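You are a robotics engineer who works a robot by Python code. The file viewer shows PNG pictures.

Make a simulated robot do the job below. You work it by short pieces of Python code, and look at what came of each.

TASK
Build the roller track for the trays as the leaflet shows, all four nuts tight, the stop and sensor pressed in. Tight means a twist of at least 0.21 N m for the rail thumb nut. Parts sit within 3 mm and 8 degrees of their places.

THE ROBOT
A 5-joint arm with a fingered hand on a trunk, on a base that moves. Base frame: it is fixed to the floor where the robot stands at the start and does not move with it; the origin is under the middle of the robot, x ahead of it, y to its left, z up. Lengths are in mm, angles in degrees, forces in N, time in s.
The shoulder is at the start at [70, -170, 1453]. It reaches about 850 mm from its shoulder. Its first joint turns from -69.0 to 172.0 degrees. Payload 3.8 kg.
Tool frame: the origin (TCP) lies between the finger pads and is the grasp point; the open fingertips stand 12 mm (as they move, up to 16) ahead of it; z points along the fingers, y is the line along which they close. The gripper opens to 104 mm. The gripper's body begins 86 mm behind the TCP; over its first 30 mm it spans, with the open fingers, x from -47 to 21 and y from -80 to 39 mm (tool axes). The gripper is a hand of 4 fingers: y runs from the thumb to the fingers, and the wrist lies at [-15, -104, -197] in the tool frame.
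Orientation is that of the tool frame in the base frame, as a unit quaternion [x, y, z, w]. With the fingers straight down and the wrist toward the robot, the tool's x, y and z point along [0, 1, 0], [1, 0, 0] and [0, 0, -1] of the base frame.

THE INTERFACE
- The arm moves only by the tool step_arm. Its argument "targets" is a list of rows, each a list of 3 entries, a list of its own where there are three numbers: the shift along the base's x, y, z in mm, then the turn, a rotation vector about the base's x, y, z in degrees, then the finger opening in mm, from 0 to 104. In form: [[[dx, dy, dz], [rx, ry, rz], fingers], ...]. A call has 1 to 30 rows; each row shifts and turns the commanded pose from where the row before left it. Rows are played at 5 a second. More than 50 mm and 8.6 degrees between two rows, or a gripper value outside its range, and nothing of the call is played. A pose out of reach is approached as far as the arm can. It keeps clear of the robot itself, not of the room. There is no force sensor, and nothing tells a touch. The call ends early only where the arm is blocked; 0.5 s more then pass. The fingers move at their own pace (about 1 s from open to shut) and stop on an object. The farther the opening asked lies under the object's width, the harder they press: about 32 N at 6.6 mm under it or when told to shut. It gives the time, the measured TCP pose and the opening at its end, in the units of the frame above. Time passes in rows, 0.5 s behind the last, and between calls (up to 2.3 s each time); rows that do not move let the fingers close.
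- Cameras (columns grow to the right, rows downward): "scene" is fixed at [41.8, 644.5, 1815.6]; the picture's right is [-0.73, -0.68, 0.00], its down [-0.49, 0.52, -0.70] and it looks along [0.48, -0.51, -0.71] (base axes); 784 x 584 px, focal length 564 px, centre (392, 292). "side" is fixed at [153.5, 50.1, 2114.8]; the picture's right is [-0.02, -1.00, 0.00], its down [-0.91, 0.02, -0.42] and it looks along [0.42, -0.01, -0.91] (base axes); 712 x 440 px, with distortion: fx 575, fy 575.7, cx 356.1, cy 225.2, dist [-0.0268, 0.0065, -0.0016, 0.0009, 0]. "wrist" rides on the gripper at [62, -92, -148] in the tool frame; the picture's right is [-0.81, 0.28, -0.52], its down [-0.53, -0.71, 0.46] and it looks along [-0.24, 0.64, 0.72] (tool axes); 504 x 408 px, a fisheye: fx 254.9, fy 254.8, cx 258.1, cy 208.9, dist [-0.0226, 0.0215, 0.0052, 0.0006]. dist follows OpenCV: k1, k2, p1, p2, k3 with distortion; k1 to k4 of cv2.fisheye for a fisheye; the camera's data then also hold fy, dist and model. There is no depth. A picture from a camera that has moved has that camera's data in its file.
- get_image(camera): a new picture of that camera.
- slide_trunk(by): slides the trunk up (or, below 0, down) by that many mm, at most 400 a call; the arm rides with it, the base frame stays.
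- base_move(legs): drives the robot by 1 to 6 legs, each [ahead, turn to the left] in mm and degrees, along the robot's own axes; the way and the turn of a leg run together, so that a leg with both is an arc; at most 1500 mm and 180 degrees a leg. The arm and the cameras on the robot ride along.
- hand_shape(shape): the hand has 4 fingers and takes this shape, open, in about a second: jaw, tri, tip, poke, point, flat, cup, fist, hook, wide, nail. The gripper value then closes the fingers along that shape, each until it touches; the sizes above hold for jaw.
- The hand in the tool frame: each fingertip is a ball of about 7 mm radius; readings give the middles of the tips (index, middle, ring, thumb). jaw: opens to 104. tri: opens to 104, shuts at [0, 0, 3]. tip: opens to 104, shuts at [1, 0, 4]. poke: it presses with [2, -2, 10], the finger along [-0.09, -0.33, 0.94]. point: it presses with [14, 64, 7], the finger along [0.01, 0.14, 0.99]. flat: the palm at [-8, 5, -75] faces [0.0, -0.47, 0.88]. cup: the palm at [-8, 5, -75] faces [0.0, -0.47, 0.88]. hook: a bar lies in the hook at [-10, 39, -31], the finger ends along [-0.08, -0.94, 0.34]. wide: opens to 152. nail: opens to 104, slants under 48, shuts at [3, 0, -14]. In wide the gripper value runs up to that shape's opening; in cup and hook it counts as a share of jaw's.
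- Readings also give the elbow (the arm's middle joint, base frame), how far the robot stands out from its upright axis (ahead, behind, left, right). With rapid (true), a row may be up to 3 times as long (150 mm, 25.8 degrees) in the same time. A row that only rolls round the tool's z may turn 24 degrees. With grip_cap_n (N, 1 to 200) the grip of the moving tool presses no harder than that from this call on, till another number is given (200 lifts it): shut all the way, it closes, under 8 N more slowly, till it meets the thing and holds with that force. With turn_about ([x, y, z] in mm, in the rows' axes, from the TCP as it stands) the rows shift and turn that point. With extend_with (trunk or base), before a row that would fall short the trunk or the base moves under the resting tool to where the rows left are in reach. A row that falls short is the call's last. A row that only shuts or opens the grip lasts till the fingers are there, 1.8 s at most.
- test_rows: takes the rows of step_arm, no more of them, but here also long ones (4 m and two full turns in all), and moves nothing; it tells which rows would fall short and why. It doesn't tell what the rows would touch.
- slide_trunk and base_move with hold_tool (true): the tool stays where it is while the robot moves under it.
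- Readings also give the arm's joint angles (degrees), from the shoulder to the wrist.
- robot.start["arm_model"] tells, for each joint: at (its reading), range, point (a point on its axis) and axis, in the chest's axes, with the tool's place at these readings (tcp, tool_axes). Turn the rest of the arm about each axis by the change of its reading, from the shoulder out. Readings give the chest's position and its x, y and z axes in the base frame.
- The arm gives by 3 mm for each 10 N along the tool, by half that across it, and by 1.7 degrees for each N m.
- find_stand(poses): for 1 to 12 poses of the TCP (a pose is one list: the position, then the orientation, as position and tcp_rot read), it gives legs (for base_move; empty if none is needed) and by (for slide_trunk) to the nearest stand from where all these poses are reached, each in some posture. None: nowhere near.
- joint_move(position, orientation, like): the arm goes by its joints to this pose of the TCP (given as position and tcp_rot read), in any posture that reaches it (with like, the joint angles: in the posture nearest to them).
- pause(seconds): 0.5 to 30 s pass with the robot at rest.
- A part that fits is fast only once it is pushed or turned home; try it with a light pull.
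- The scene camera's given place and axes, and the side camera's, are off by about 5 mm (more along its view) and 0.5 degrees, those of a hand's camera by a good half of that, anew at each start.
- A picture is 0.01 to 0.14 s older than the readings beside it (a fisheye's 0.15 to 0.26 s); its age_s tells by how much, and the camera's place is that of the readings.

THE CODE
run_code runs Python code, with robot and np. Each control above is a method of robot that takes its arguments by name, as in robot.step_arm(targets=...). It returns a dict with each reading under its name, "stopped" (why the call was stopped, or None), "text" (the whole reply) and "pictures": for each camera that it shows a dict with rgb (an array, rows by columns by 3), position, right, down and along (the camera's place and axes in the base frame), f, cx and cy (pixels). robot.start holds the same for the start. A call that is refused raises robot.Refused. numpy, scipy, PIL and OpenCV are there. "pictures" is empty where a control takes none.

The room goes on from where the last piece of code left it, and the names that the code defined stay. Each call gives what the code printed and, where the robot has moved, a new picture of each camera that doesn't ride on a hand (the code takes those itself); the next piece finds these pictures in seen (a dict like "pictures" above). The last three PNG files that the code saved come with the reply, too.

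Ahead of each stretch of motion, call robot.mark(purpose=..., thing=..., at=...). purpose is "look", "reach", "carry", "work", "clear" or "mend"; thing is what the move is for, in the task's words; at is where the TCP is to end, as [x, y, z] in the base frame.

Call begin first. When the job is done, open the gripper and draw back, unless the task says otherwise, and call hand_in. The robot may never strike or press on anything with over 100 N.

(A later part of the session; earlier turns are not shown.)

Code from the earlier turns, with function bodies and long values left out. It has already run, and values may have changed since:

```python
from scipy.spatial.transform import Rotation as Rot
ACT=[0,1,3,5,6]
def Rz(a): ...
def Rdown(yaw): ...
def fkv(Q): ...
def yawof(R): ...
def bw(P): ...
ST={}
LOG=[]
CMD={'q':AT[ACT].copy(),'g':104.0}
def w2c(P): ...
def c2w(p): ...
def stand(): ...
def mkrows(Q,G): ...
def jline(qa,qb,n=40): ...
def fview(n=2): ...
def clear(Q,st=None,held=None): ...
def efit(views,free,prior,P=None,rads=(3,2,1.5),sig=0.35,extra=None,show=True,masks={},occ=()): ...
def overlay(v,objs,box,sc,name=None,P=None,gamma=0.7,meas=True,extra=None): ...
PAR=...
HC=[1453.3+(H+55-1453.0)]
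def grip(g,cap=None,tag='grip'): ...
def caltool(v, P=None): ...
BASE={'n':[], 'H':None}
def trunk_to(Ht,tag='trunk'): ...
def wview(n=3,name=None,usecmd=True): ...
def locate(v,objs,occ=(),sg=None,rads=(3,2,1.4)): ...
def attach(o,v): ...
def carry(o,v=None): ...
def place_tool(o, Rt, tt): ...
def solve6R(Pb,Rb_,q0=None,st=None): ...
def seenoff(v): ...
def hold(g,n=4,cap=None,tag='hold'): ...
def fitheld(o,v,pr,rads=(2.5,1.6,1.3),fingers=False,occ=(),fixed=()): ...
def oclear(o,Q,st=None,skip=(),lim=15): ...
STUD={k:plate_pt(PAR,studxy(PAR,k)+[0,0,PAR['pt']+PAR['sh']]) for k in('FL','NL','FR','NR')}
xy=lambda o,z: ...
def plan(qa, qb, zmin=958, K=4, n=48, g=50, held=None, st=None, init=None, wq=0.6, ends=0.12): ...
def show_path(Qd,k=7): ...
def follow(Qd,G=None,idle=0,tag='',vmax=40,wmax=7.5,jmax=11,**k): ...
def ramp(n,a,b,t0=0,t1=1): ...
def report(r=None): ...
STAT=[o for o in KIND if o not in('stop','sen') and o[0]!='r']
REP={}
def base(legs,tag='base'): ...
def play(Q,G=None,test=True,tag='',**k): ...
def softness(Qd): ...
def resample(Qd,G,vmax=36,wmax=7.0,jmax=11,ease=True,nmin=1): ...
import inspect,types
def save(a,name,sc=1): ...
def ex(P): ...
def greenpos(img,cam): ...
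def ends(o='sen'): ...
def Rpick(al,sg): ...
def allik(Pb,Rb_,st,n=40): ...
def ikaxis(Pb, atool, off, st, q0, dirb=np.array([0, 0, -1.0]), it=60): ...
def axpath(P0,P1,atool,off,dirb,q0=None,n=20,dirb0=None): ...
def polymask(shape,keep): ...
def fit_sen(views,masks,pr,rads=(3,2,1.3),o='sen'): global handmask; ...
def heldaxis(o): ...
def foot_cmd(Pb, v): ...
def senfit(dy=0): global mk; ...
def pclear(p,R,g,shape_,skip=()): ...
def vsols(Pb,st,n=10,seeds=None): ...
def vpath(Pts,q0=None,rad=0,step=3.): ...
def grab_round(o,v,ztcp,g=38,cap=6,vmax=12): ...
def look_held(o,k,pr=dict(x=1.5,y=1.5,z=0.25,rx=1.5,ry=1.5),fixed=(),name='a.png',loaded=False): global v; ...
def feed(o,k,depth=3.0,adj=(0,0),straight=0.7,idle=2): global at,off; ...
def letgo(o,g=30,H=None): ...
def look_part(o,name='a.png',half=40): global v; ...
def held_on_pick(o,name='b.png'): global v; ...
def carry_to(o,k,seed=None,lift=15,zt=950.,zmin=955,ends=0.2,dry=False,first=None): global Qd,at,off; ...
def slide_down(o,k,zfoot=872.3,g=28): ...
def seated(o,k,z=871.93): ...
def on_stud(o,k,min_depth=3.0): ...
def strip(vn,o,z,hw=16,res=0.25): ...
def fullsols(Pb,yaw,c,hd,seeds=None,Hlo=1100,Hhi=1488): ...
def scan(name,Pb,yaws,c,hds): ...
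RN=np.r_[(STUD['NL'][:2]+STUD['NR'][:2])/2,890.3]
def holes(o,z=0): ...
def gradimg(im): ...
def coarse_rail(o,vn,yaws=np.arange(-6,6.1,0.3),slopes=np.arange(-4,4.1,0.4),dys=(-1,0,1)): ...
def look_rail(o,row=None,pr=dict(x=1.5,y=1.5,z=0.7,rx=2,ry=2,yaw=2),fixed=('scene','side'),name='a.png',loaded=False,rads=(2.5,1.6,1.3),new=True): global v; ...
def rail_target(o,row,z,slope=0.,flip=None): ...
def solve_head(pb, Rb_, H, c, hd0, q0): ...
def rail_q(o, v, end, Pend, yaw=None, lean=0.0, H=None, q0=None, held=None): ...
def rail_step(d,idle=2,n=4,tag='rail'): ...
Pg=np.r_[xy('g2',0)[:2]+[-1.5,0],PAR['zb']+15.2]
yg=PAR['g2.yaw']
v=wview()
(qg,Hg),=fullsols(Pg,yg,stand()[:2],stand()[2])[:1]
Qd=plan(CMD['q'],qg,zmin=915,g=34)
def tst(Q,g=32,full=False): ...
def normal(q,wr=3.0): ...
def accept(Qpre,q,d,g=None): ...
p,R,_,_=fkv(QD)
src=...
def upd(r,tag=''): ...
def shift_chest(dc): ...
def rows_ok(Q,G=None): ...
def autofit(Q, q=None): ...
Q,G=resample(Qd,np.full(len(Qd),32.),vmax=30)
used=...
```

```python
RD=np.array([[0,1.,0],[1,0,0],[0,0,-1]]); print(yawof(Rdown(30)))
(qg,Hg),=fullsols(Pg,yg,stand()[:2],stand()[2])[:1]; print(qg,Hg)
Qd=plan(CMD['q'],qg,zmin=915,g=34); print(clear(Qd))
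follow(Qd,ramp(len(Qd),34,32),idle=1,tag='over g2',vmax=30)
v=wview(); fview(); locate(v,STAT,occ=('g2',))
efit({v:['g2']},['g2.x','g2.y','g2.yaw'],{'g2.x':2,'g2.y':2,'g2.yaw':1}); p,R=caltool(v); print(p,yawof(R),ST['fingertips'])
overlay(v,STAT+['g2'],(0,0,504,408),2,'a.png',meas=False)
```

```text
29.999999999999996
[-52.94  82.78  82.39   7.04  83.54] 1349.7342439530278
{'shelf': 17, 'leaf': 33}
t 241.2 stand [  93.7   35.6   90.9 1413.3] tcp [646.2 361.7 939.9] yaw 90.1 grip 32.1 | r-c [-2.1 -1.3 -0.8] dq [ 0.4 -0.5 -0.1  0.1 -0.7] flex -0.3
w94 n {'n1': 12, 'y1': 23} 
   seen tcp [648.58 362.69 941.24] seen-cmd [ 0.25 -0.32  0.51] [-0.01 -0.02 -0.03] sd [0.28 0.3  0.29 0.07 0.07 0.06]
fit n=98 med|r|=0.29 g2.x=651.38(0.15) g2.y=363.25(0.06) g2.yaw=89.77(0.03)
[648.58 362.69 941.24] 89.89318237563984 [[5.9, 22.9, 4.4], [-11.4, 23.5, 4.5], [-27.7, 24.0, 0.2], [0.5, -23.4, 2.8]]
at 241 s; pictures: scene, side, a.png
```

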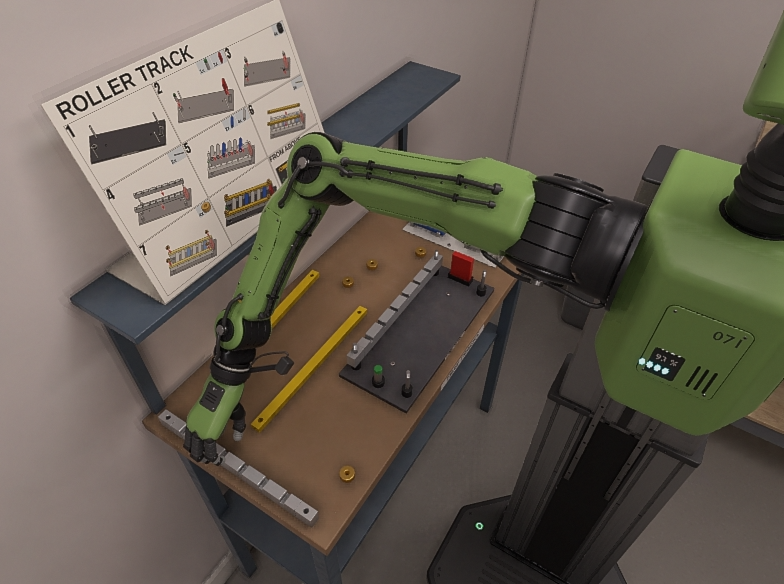

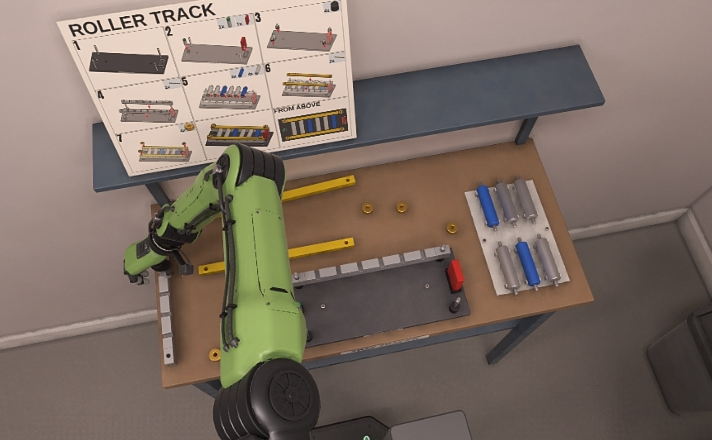

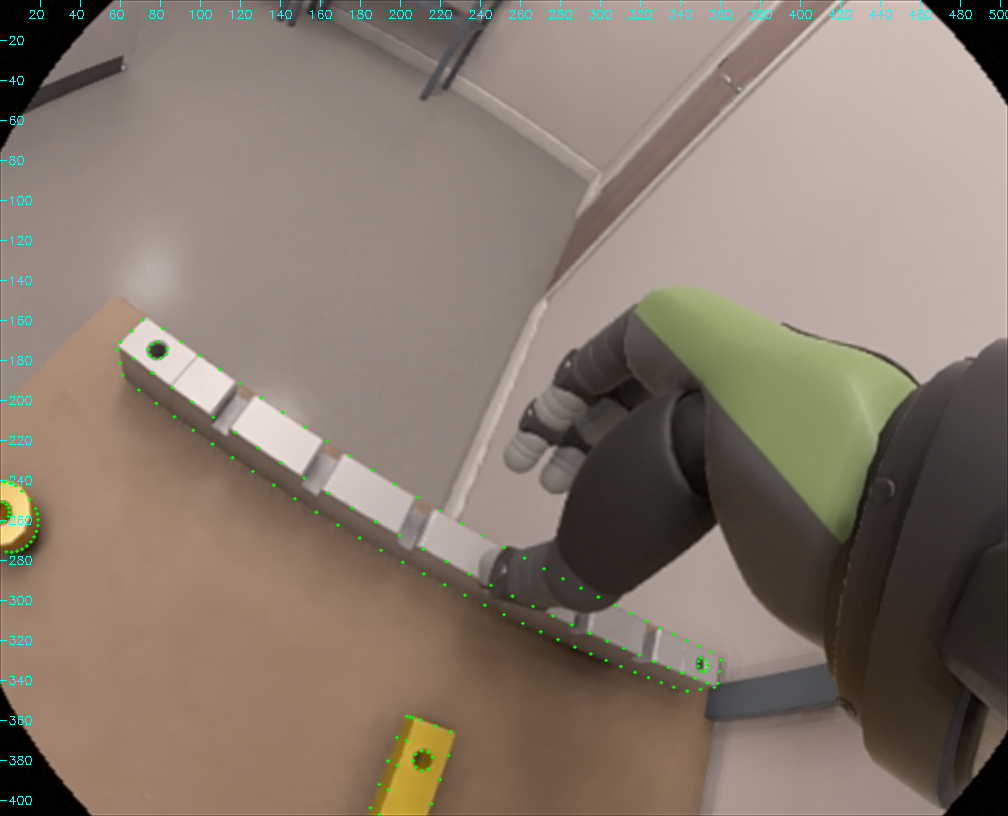

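```python
dp,dR=seenoff(v); Pg=np.r_[xy('g2',0)[:2]+[-0.8,0],PAR['zb']+14.8]
qg,Hg,ok=solve6R(Pg-dp,dR.T@Rdown(PAR['g2.yaw']+0.5),CMD['q']); print(qg,Hg,ok)
trunk_to(HC[0]+Hg-stand()[3])
play([qg,qg],[27,22],tag='close',grip_cap_n=20); grip(0,20); hold(0,1)
v=wview(); fview(); locate(v,STAT,occ=('g2',))
efit({v:['g2']},['g2.x','g2.y','g2.yaw'],{'g2.x':2,'g2.y':2,'g2.yaw':1}); attach('g2',v)
```

```text
[-52.96  83.08  81.8    7.88  83.55] 1347.2175286627498 True
t 242.6 stand [  93.7   35.6   90.9 1347.2] tcp [647.1 363.1 874.8] yaw 90.1 grip 32.1 | r-c [-1.2  0.1  0.2] dq [ 0.1 -0.1 -0.2  0.4 -0. ] flex -0.0
t 244.0 stand [  93.7   35.6   90.9 1347.2] tcp [649.4 364.2 877.8] yaw 90.2 grip 20.0 | r-c [-1.   0.7  1.6] dq [ 0.3 -0.3 -0.2  0.3 -0.2] flex -0.2
t 244.8 stand [  93.7   35.6   90.9 1347.2] tcp [649.3 364.1 877.8] yaw 90.2 grip 17.2 | r-c [-1.   0.6  1.6] dq [ 0.3 -0.3 -0.2  0.3 -0.2] flex -0.2
tips [[6.1, 14.6, 4.6], [-10.7, 14.7, 2.4], [-26.9, 15.3, -0.7], [-0.3, -13.7, 1.2]]
t 245.1 stand [  93.7   35.6   90.9 1347.2] tcp [649.5 364.1 877.8] yaw 90.2 grip 17.4 | r-c [-0.9  0.7  1.6] dq [ 0.3 -0.3 -0.2  0.3 -0.2] flex -0.2
tips [[6.1, 14.6, 4.6], [-10.7, 14.7, 2.4], [-26.9, 15.3, -0.7], [0.0, -15.8, 1.8]]
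w95 n {'y1': 19} 
   seen tcp [650.93 362.97 876.94] seen-cmd [ 0.59 -0.49  0.72] [-0.01 -0.03 -0.01] sd [0.25 0.42 0.52 0.08 0.08 0.08]
fit n=80 med|r|=0.28 g2.x=651.86(0.14) g2.y=363.90(0.06) g2.yaw=89.95(0.03)
held g2 origin in tool [-0.93  0.93 15.  ] axis z in tool [ -0.02  -0.01 -57.3 ] x-axis angle 90.33
at 245 s; pictures: scene, side
```

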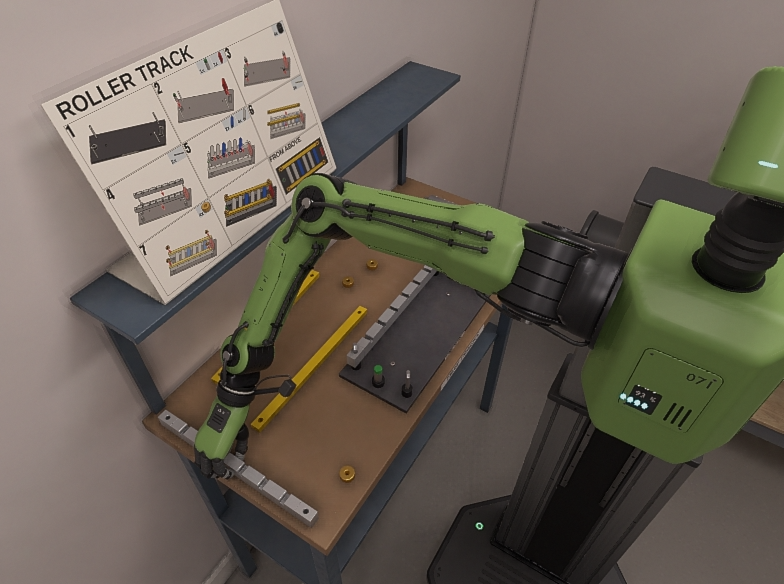

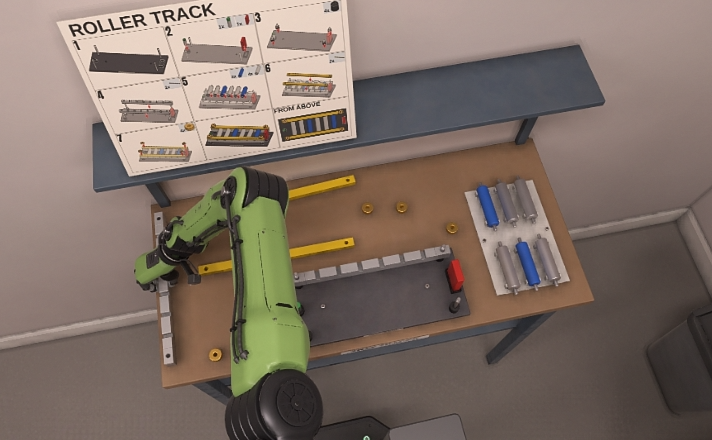

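```python
robot.mark(purpose='carry',thing='grey rail',at=bw(RN+[0,1,18]).round(0).tolist())
trunk_to(HC[0]+52)
look_rail('g2'); print(ST['fingertips'])
Rt,tt=rail_target('g2','N',962,slope=0.8); pb,Rb_=place_tool('g2',Rt,tt); print(pb,yawof(Rb_))
for H in(1400,1420,1440,1460,1480): q,h,e=solve_head(pb,Rb_,H,stand()[:2],10,[-24,8,127,-67,12]); print(H,q.round(1),round(h,1),round(e,3))
for hd in(3,6,9,12,15): print(hd,solve6R(pb,Rb_,np.array([-24,8,127,-67,12.]),np.r_[stand()[:2],hd,0]))
```

```text
t 246.3 stand [  93.7   35.6   90.9 1399.2] tcp [651.2 362.7 928.1] yaw 90.2 grip 16.7 | r-c [ 0.9 -0.8 -0.1] dq [ 0.2 -0.3 -0.1  0.2 -0.2] flex -0.7
w96 n {'n1': 9, 'y1': 22} 
   seen tcp [651.08 362.3  928.94] seen-cmd [ 0.75 -1.16  0.72] [-0.04 -0.03 -0.07] sd [0.27 0.31 0.28 0.07 0.07 0.07]
   coarse yaw -1.5 slope -1.2 dy -1 score 9.6
fit n=89 med|r|=0.17 g2.x=650.03(0.48) g2.y=363.62(0.14) g2.z=49.98(0.20) g2.rx=-1.64(0.22) g2.ry=-2.23(0.16) g2.yaw=87.86(0.11)
fit n=240 med|r|=0.20 g2.x=650.91(0.12) g2.y=363.34(0.08) g2.z=50.50(0.09) g2.rx=-1.34(0.20) g2.ry=-1.82(0.04) g2.yaw=88.15(0.02)
   n {'w96': 84, 'scene_now': 93, 'side_now': 63}
held g2 origin in tool [ 0.17  1.05 16.5 ] axis z in tool [  1.8    1.31 -57.25] x-axis angle 92.09
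   moved in hand [-0.9  5.1 -6.9] [-1.3 -4.8  3.9] lean -1.3 give -0.1 flex -0.7
[[6.1, 14.6, 4.6], [-10.7, 14.7, 2.4], [-26.9, 15.3, -0.7], [1.2, -13.9, 1.6]]
[ 467.72 -101.28  978.45] 1.9692905317138396
1400 [-39.2  38.9 141.3 -68.7  55.8] 22.9 0.0
1420 [-36.8  32.2 137.4 -66.   47.6] 21.2 0.0
1440 [-34.6  26.6 133.4 -63.2  40.5] 19.4 0.0
1460 [-32.8  21.9 129.3 -60.1  34.5] 17.7 0.0
1480 [-31.1  18.2 125.  -57.   29.6] 16.1 0.0
3 (array([-0.79,  0.06, 41.34, -2.16,  2.37]), np.float64(1747.1221072874337), False)
6 (array([-8.12,  1.82, 56.31, -9.78,  6.02]), np.float64(1732.606465537027), False)
9 (array([-11.31,   3.76,  62.23, -12.62,   9.93]), np.float64(1717.455154698392), False)
12 (array([-25.65,   9.32, 106.03, -42.47,  17.8 ]), np.float64(1564.2154001128786), True)
15 (array([-29.94,  15.61, 121.38, -54.19,  26.26]), np.float64(1496.7679751469698), True)
at 246 s; pictures: scene, side, a.png
```

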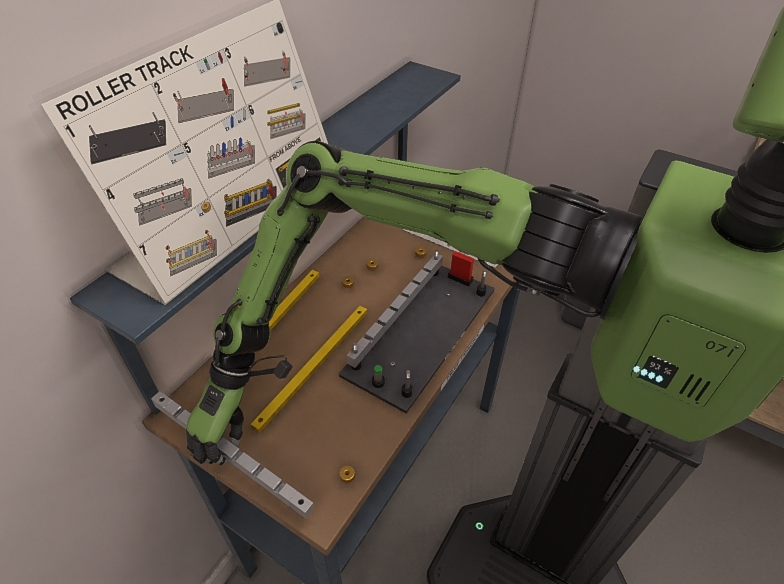

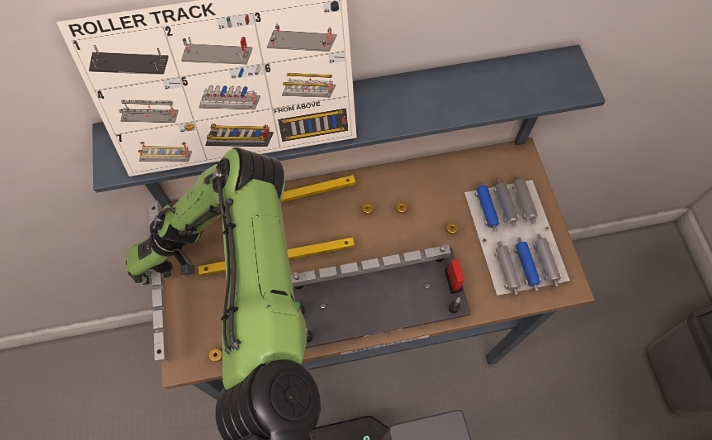

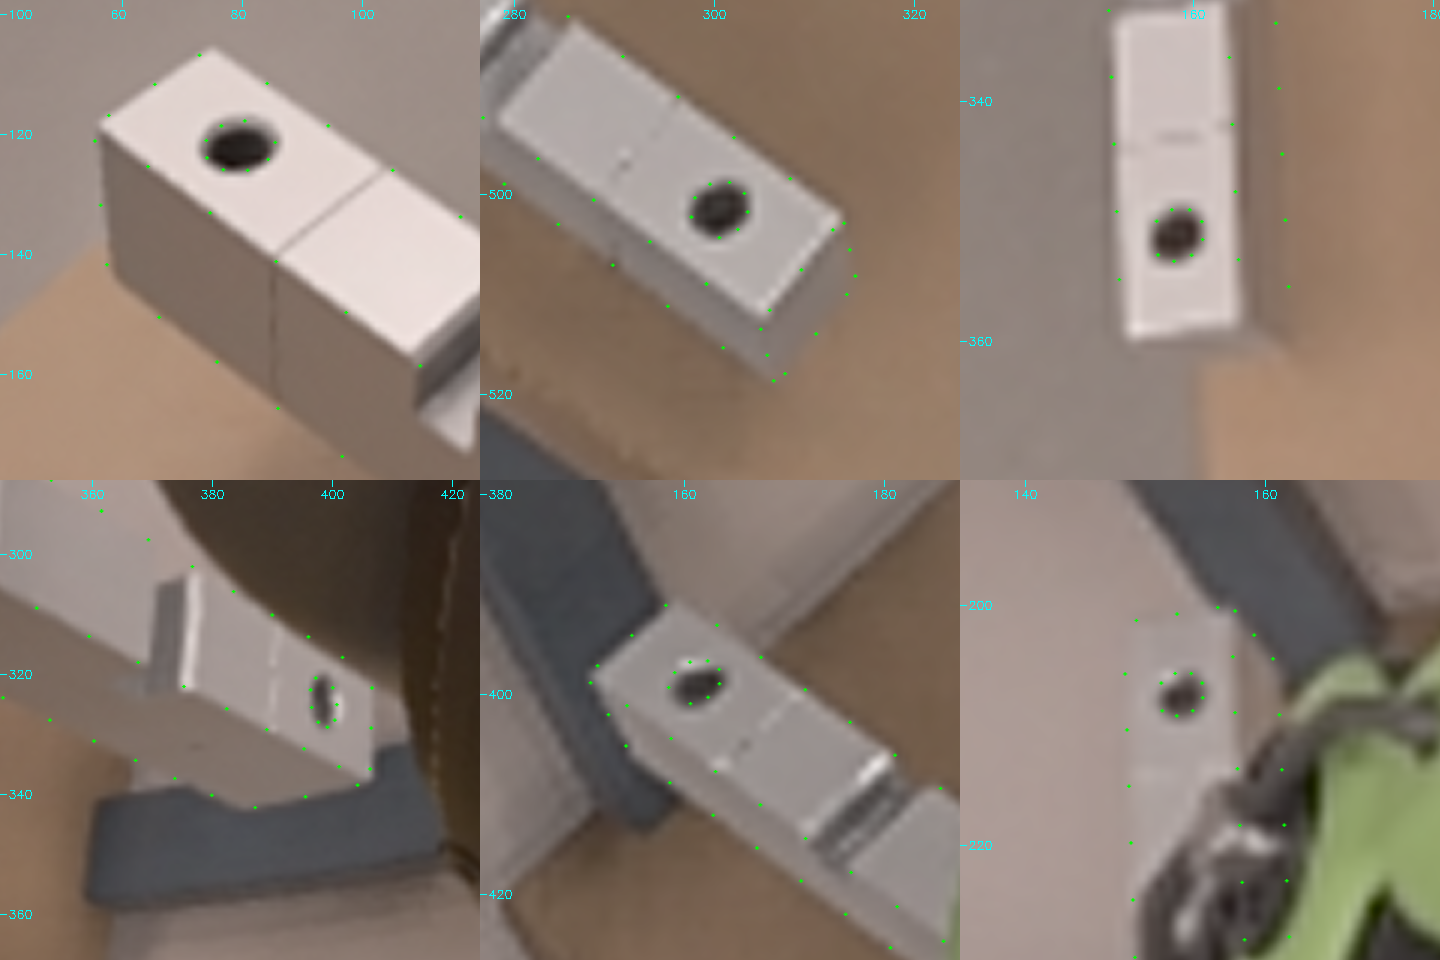

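```python
Rt,tt=rail_target('g2','N',970,slope=-0.3); pb,Rb_=place_tool('g2',Rt,tt)
for H in(1440,1460,1480): q,h,e=solve_head(pb,Rb_,H,stand()[:2],12,[-24,8,127,-67,12]); print(H,q.round(1),round(h,1),round(e,3))
HN=1475; qN,hN,_=solve_head(pb,Rb_,HN,stand()[:2],12,[-24,8,127,-67,12])
Qd=plan(CMD['q'],qN,zmin=895,g=18,held='g2',wq=0.25); show_path(Qd); print(oclear('g2',Qd,lim=35),clear(Qd),softness(Qd).min())
Rr=fkv(Qd)[1]; print('tilt of hand',np.degrees(np.arccos(-Rr[::5,2,2])).round(1),'slope',np.degrees(np.arcsin(Rr[::5,2,0])).round(1))
sts=np.array([np.r_[stand()[:2],h,HN] for h in np.linspace(91,hN,40)]); print(oclear('g2',np.tile(qN,(40,1)),sts,lim=30),clear(np.tile(qN,(40,1)),sts))
Q,G=resample(Qd,np.zeros(len(Qd)),vmax=32,wmax=6); print(len(Q),rows_ok(Q))
```

```text
1440 [-32.6  24.1 134.8 -66.5  36.2] 18.1 0.0
1460 [-30.2  18.5 130.4 -63.5  28.6] 15.5 0.0
1480 [-28.4  14.  126.  -60.3  22.6] 13.2 0.0
[[650, 363, 928], [597, 369, 918], [537, 370, 916], [480, 365, 916], [424, 362, 917], [368, 363, 916], [310, 370, 911]]
{'bench': 31.3, 'postL': 17.6} {'shelf': 20, 'bench': 79, 'leaf': 33} 0.8008121103606088
tilt of hand [0.  1.2 2.4 3.8 5.2 6.3 6.8 6.6 5.3 2.9] slope [0.  0.1 0.3 0.4 0.4 0.3 0.2 0.3 0.6 1.2]
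{'stop': 29.9, 'stFL': 26.2, 'stNL': 24.3, 'stNR': 26.0} {}
12 every row is in reach
at 246 s; pictures: scene, side
```

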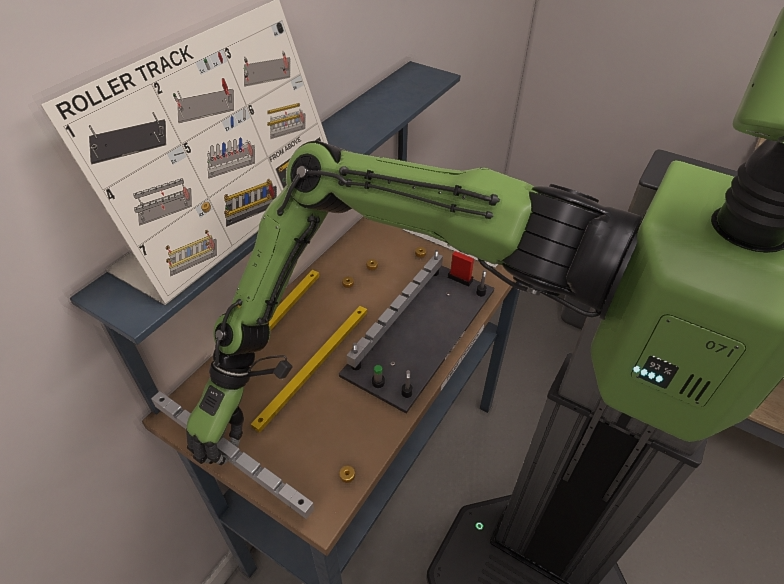

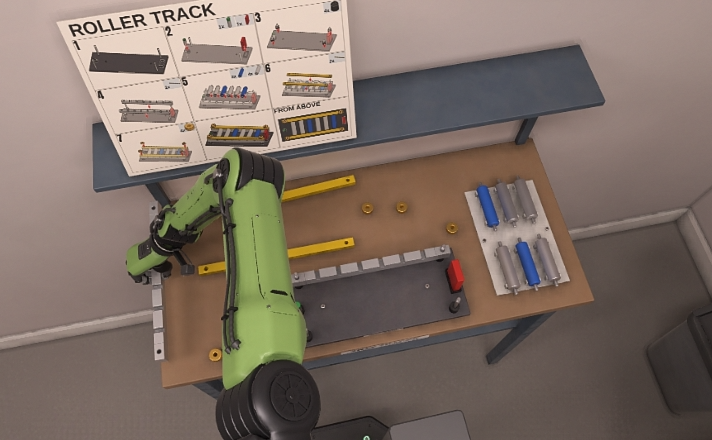

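```python
follow(Qd,tag='carry g2',vmax=32,wmax=6)
trunk_to(HN)
v=wview(); carry('g2'); coarse_rail('g2',v); fitheld('g2',v,dict(x=0.5,y=0.5,z=0.7,rx=2,ry=2,yaw=2),fingers=True); attach('g2',v); print(holes('g2'))
Rt,tt=rail_target('g2','N',968,slope=-1.0); pb,Rb_=place_tool('g2',Rt,tt); print(solve_head(pb,Rb_,HN,stand()[:2],12,qN),qN,hN)
overlay(v,['g2'],(0,0,504,408),2,'a.png',meas=False)
```

```text
t 249.2 stand [  93.7   35.8   90.9 1399.2] tcp [311.6 371.8 911.1] yaw 79.0 grip 16.8 | r-c [1.5 2.1 0.4] dq [-0.2  0.4 -0.6  1.2  0.5] flex -0.5
t 250.6 stand [  93.5   36.1   90.9 1472.8] tcp [311.5 370.8 985.4] yaw 79.0 grip 16.8 | r-c [1.3 1.1 1.1] dq [-0.1  0.3 -0.2  0.7  0.5] flex -0.6
   coarse yaw -0.3 slope -0.0 dy 0 score 11.7
fit n=90 med|r|=0.13 g2.x=309.62(0.32) g2.y=371.56(0.16) g2.z=105.15(0.16) g2.rx=-0.11(0.19) g2.ry=-0.77(0.12) g2.yaw=76.59(0.08)
held g2 origin in tool [ 0.43  1.27 17.25] axis z in tool [  2.28   1.26 -57.24] x-axis angle 92.54
[array([149.07, 409.83, 964.86]), array([470.17, 333.3 , 969.31])]
(array([-29.48,  16.21, 127.09, -60.69,  25.22]), np.float64(14.523988917412963), np.float64(8.617462299298495e-11)) [-28.82  15.03 127.15 -61.15  23.95] 13.745955163996248
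at 251 s; pictures: scene, side, a.png
```

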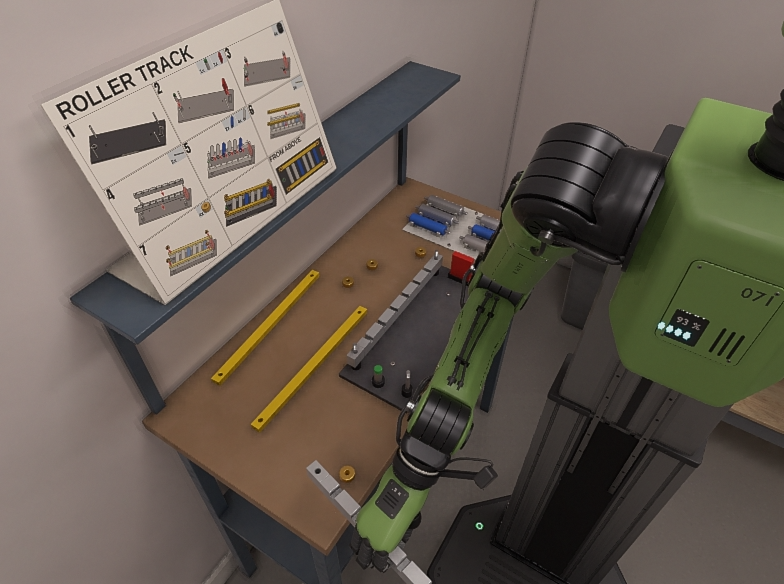

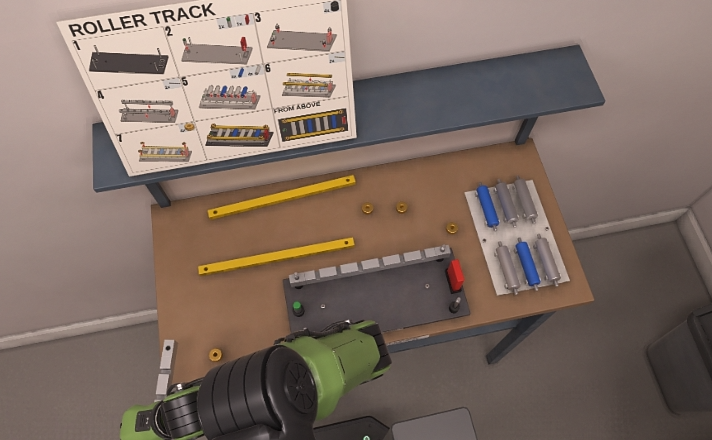

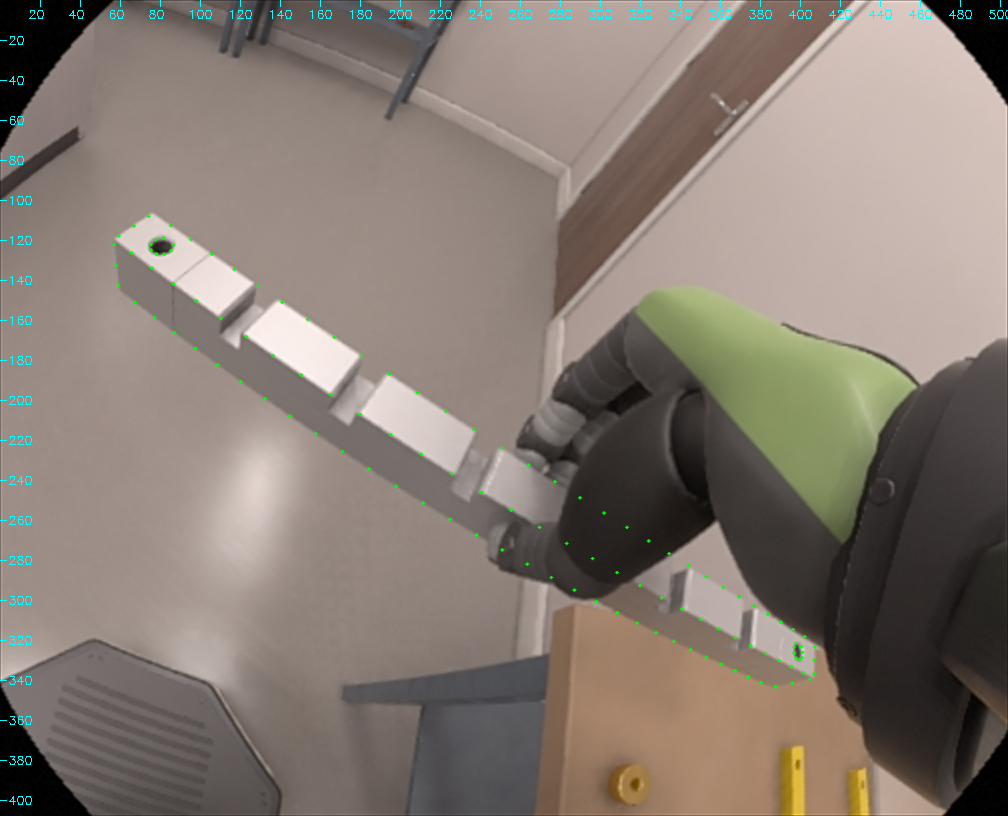

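```python
base([(0,14.2-stand()[2])])
look_rail('g2','N'); print(ST['fingertips'])
q1,g=rail_q('g2',v,'L',STUD['NL']+[0,0,3.0]); print(q1,g)
```

```text
sync [ 1.6 -1.7 -0.5] off sheet [ 0.3 -2.3 -0.5]
t 254.2 stand [  93.2   35.3   13.5 1474.4] tcp [ 468.  -106.5  983.6] yaw 1.6 grip 16.8 | r-c [ 0.5 -1.6 -1.8] dq [-0.2  0.6 -0.   0.6  0.8] flex -0.1
w98 n {'plate': 6, 'slot': 8, 'stFL': 14, 'stNL': 17, 'stNR': 16, 'n2': 25, 'y1': 90, 'y2': 108, 'sp1': 36, 'sp2': 14, 'sp4': 12, 'g1': 55} 
   seen tcp [ 466.54 -102.57  987.22] seen-cmd [-1.    2.31  1.85] [ 0.13 -0.27  0.37] sd [0.26 0.16 0.17 0.03 0.04 0.02]
   coarse yaw 2.4 slope 0.8 dy 0 score 11.7
fit n=83 med|r|=0.11 g2.x=468.38(0.13) g2.y=-101.16(0.44) g2.z=107.76(0.20) g2.rx=0.60(0.15) g2.ry=-0.25(0.20) g2.yaw=2.18(0.10)
fit n=143 med|r|=0.19 g2.x=468.47(0.11) g2.y=-102.09(0.16) g2.z=107.72(0.16) g2.rx=0.93(0.07) g2.ry=-0.25(0.19) g2.yaw=2.37(0.04)
   n {'w98': 83, 'scene_now': 60, 'side_now': 0}
held g2 origin in tool [-0.09  1.47 17.62] axis z in tool [  0.7    1.29 -57.28] x-axis angle 89.79
   moved in hand [-7.7 -0.7  4.1] [ 8.2 -0.4 -4.9] lean 0.3 give -1.8 flex -0.1
   L hole - stud [-7.67 -1.94 27.46]  R hole - stud [ 6.37 -1.62 22.18]
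[[6.4, 15.4, 4.0], [-11.5, 15.7, 3.7], [-29.1, 16.7, 0.2], [-0.1, -14.7, 1.7]]
[-28.63  14.13 120.6  -54.83  26.44] (array([469.31,  64.76, 947.84]), array([ 468.95, -264.86,  929.39]), np.float64(-0.06151608271556402), np.float64(-1.6090448771821064e-14), np.float64(3.2042329499096733))
at 254 s; pictures: scene, side, a.png
```

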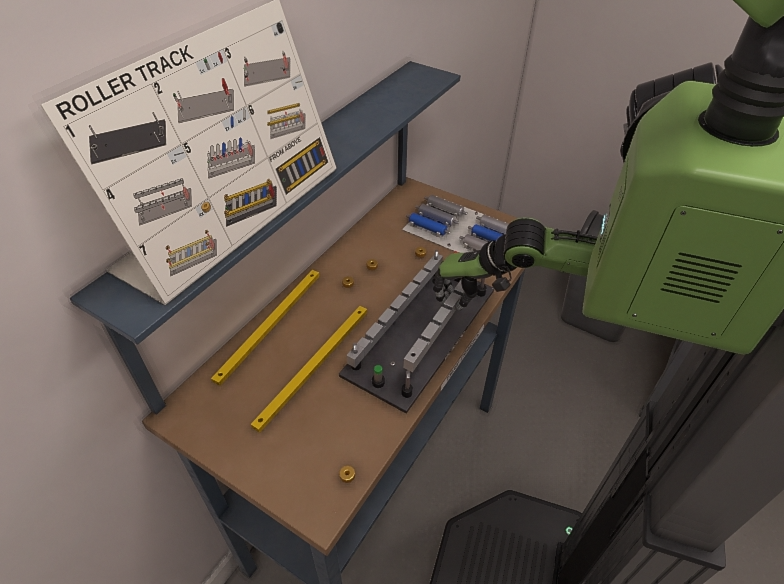

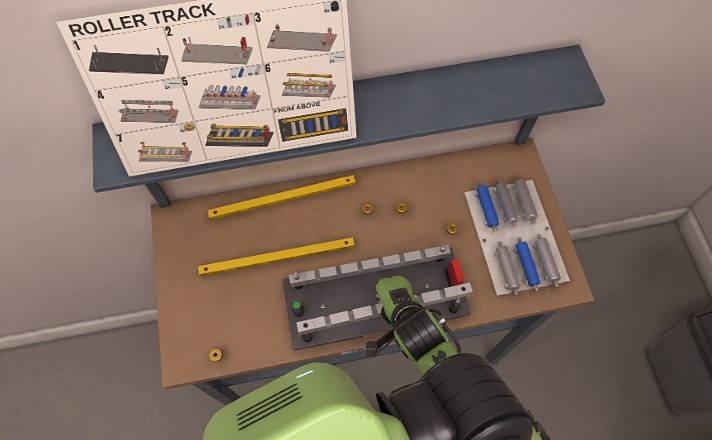

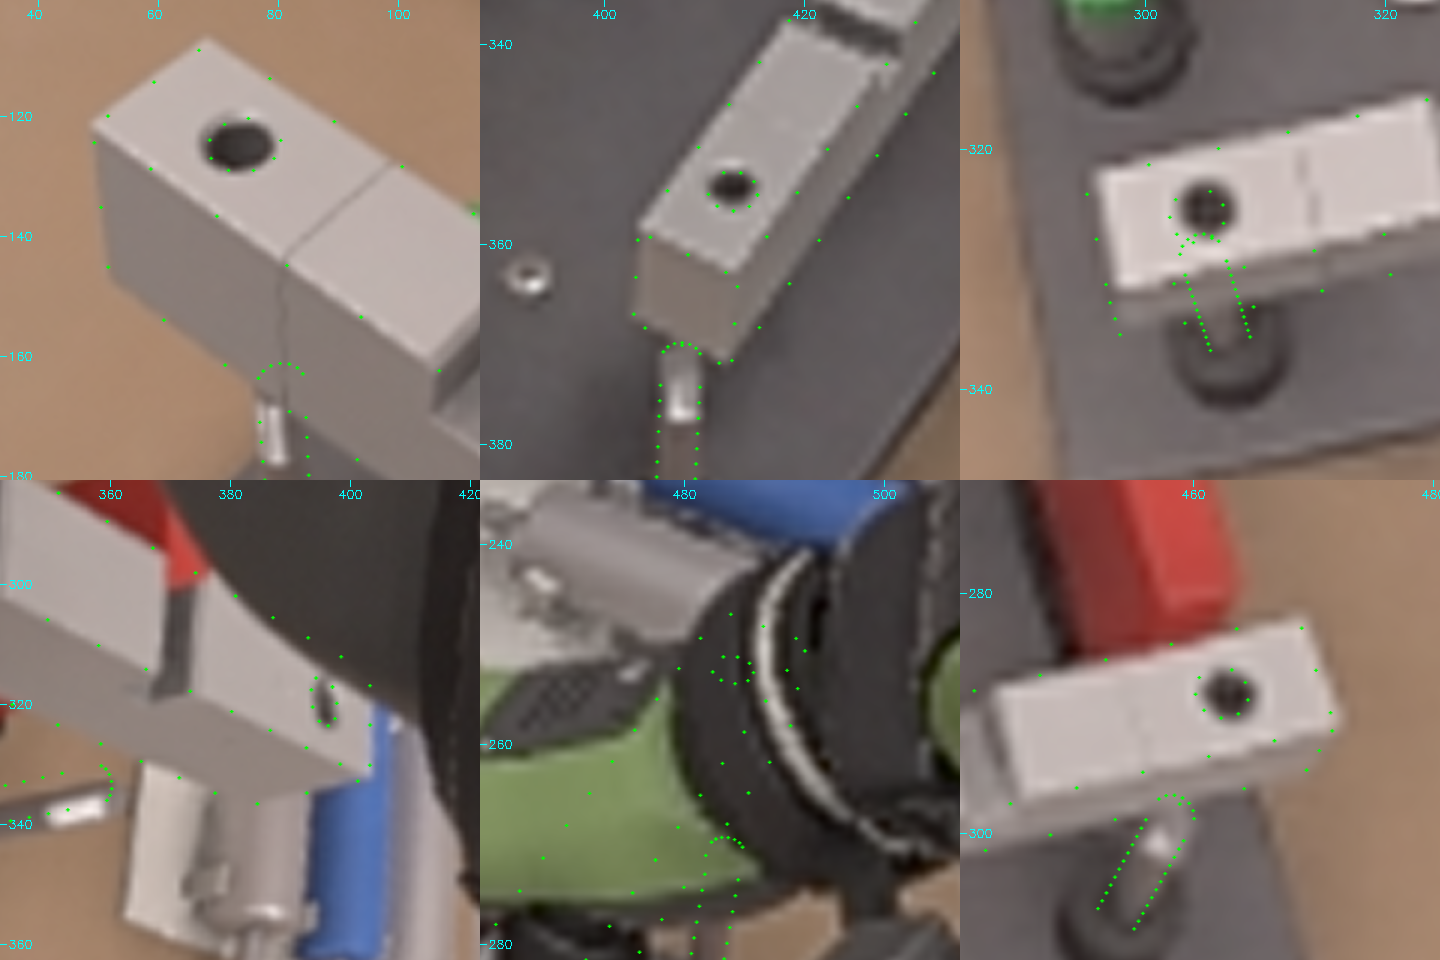

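```python
r=robot.pause(seconds=0.6); upd(r,'pause'); report(r)
look_rail('g2','N'); print(ST['fingertips'])
q1,g=rail_q('g2',v,'C',np.r_[RN[:2],953]); print(q1,g)
overlay(v,STAT+['g2'],(0,0,504,408),2,'b.png',meas=False)
```

```text
t 254.8 stand [  93.2   35.3   13.5 1474.4] tcp [ 468.1 -106.5  983.6] yaw 1.6 grip 16.8 | r-c [ 0.6 -1.6 -1.8] dq [-0.2  0.6 -0.   0.6  0.8] flex -0.2
w99 n {'plate': 9, 'slot': 17, 'stFL': 15, 'stNL': 18, 'stNR': 26, 'n2': 39, 'y1': 98, 'y2': 118, 'sen': 4, 'sp1': 36, 'sp2': 18, 'sp4': 36, 'g1': 56} 
   seen tcp [ 467.7  -105.15  984.95] seen-cmd [ 0.16 -0.27 -0.43] [ 0.26 -0.4  -0.04] sd [0.23 0.16 0.1  0.02 0.03 0.01]
   coarse yaw -0.0 slope -0.0 dy 0 score 11.5
fit n=85 med|r|=0.10 g2.x=469.64(0.13) g2.y=-104.03(0.43) g2.z=105.49(0.20) g2.rx=0.92(0.15) g2.ry=-0.39(0.20) g2.yaw=1.88(0.10)
fit n=146 med|r|=0.12 g2.x=469.35(0.11) g2.y=-104.72(0.14) g2.z=106.02(0.15) g2.rx=1.25(0.06) g2.ry=-0.64(0.19) g2.yaw=2.11(0.04)
   n {'w99': 86, 'scene_now': 60, 'side_now': 0}
held g2 origin in tool [-0.14  1.16 17.03] axis z in tool [  0.52   1.03 -57.29] x-axis angle 89.65
   moved in hand [-0.7 -0.1  1.1] [ 0.1 -0.1  0. ] lean 0.7 give -1.8 flex -0.2
   L hole - stud [-6.05 -4.57 26.67]  R hole - stud [ 6.51 -4.26 19.58]
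[[6.4, 15.4, 4.0], [-11.5, 15.7, 3.7], [-29.1, 16.7, 0.2], [-0.1, -14.7, 1.7]]
[-28.43  14.17 124.   -58.92  25.92] (array([469.31,  64.53, 961.59]), array([ 468.95, -265.15,  944.41]), np.float64(-0.061516082716480035), np.float64(1.3951430037247494e-12), np.float64(2.9839765593154803))
at 255 s; pictures: scene, side, a.png, b.png
```

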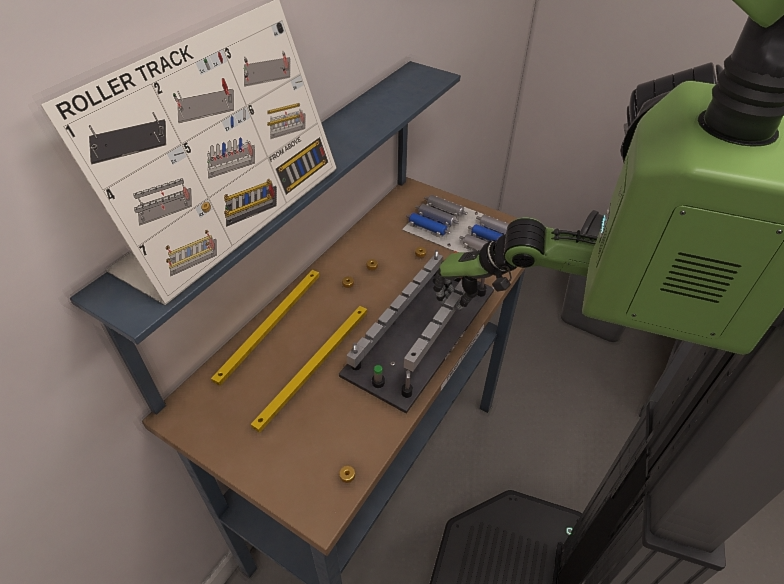

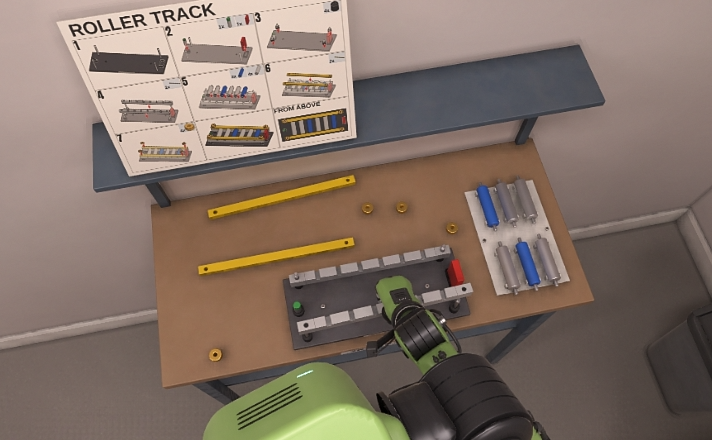

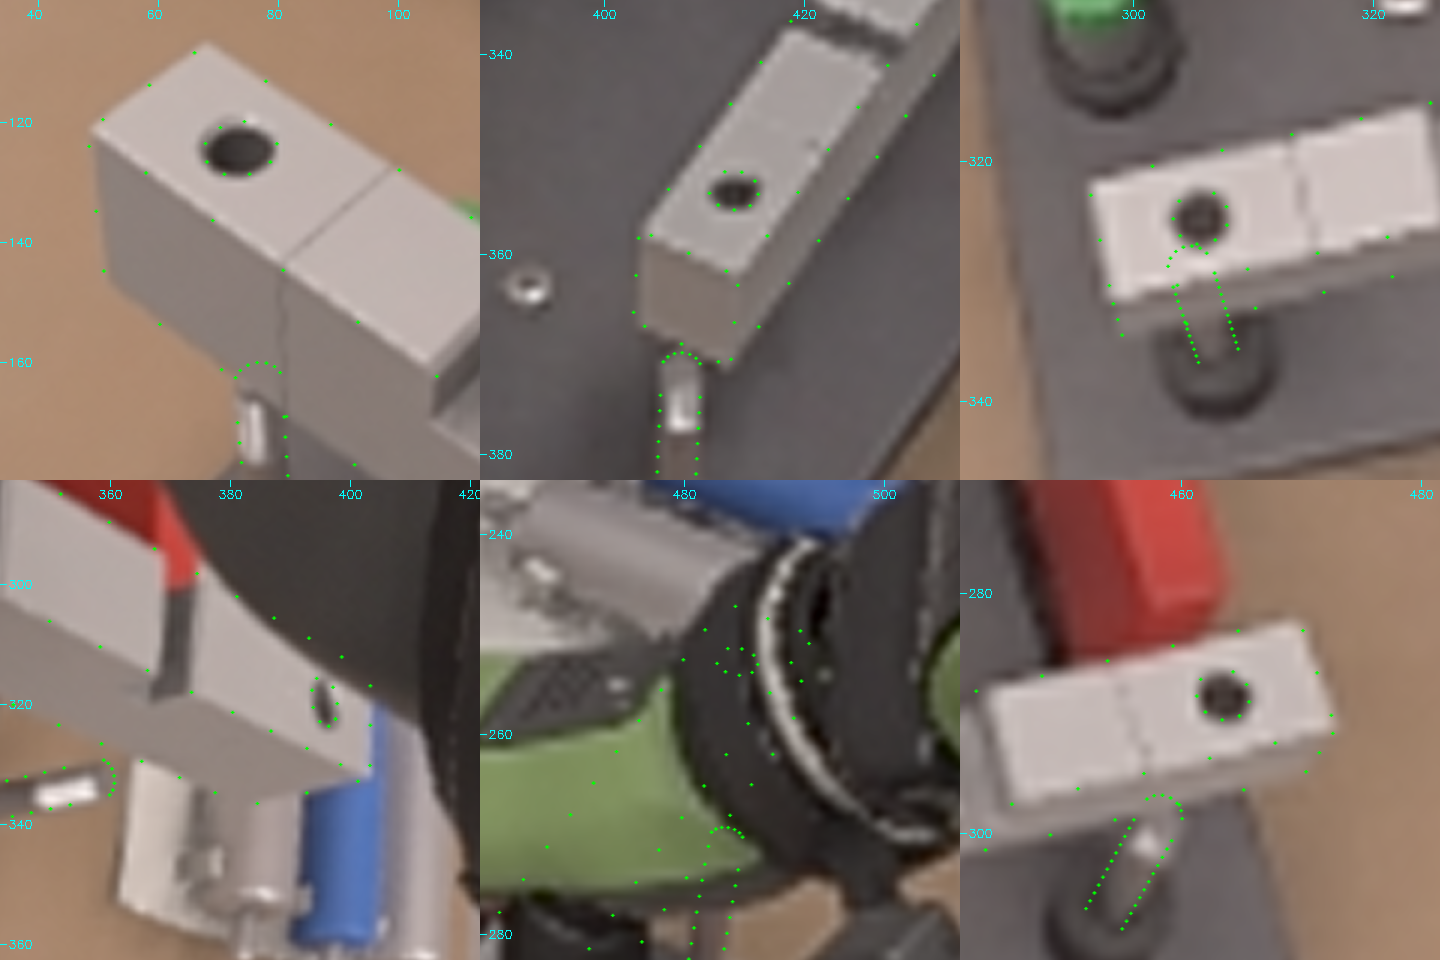

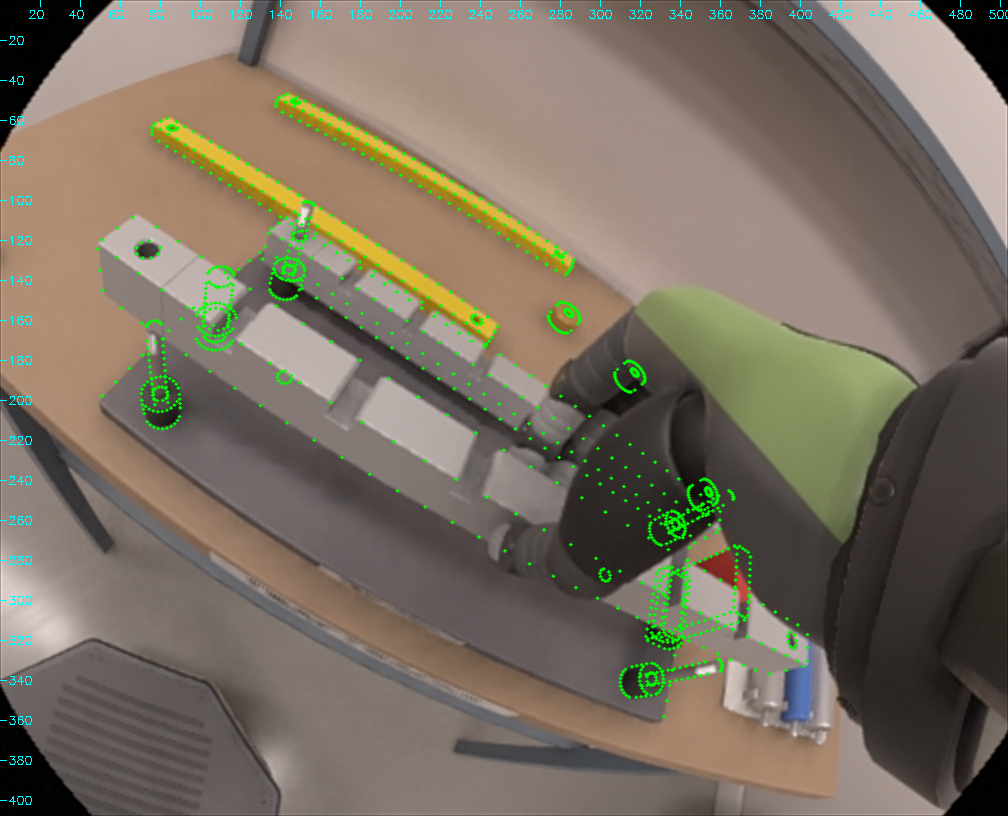

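```python
for dz in(0,10,20,30):
    q1,g=rail_q('g2',v,'R',STUD['NR']+[0,0,4.0+dz]); print(dz,q1.round(1),g[4])
q1,g=rail_q('g2',v,'R',STUD['NR']+[0,0,14.0])
Qd=jline(CMD['q'],q1,5); play(np.vstack([Qd[1:],Qd[-1:],Qd[-1:]]),tag='line up')
look_rail('g2','N'); print(ST['fingertips'])
```

```text
0 [-28.4  14.4 124.8 -59.8  26. ] 2.8673420933208718
10 [-28.3  14.7 126.7 -61.8  26.2] 2.637238925480362
20 [-28.2  15.  128.5 -63.8  26.3] 2.391398599404291
30 [-28.   15.4 130.3 -65.9  26.4] 2.129727883873669
t 256.6 stand [  93.2   35.3   13.5 1474.4] tcp [ 467.3 -101.5  984. ] yaw -0.6 grip 16.6 | r-c [-0.2 -0.5  0.2] dq [-0.5  0.3  0.3  0.8  0.6] flex -0.3
w100 n {'plate': 8, 'slot': 5, 'stFL': 13, 'stNL': 25, 'stNR': 18, 'n2': 43, 'y1': 99, 'y2': 118, 'sp1': 36, 'sp2': 9, 'sp4': 36, 'g1': 56} 
   seen tcp [ 467.47 -101.12  983.79] seen-cmd [-0.04 -0.13 -0.06] [ 0.41 -0.52 -0.04] sd [0.23 0.15 0.1  0.02 0.03 0.01]
   coarse yaw 1.2 slope 0.4 dy 0 score 11.3
fit n=82 med|r|=0.10 g2.x=469.08(0.13) g2.y=-98.96(0.43) g2.z=104.39(0.21) g2.rx=2.70(0.15) g2.ry=-0.09(0.20) g2.yaw=0.76(0.09)
fit n=145 med|r|=0.20 g2.x=468.65(0.12) g2.y=-100.00(0.14) g2.z=105.02(0.16) g2.rx=3.16(0.06) g2.ry=-0.30(0.22) g2.yaw=1.09(0.04)
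   n {'w100': 83, 'scene_now': 62, 'side_now': 0}
held g2 origin in tool [ 0.16  0.84 16.89] axis z in tool [  0.14   0.85 -57.29] x-axis angle 88.49
   moved in hand [-3.7  0.2  1.2] [ 3.   0.4 -0.9] lean 0.4 give 0.2 flex -0.3
   L hole - stud [-3.82  0.03 31.21]  R hole - stud [ 2.86  0.59 13.02]
[[8.2, 13.7, 3.3], [-11.5, 15.7, 3.7], [-28.0, 16.0, 0.2], [0.1, -14.3, 1.9]]
at 257 s; pictures: scene, side, a.png
```

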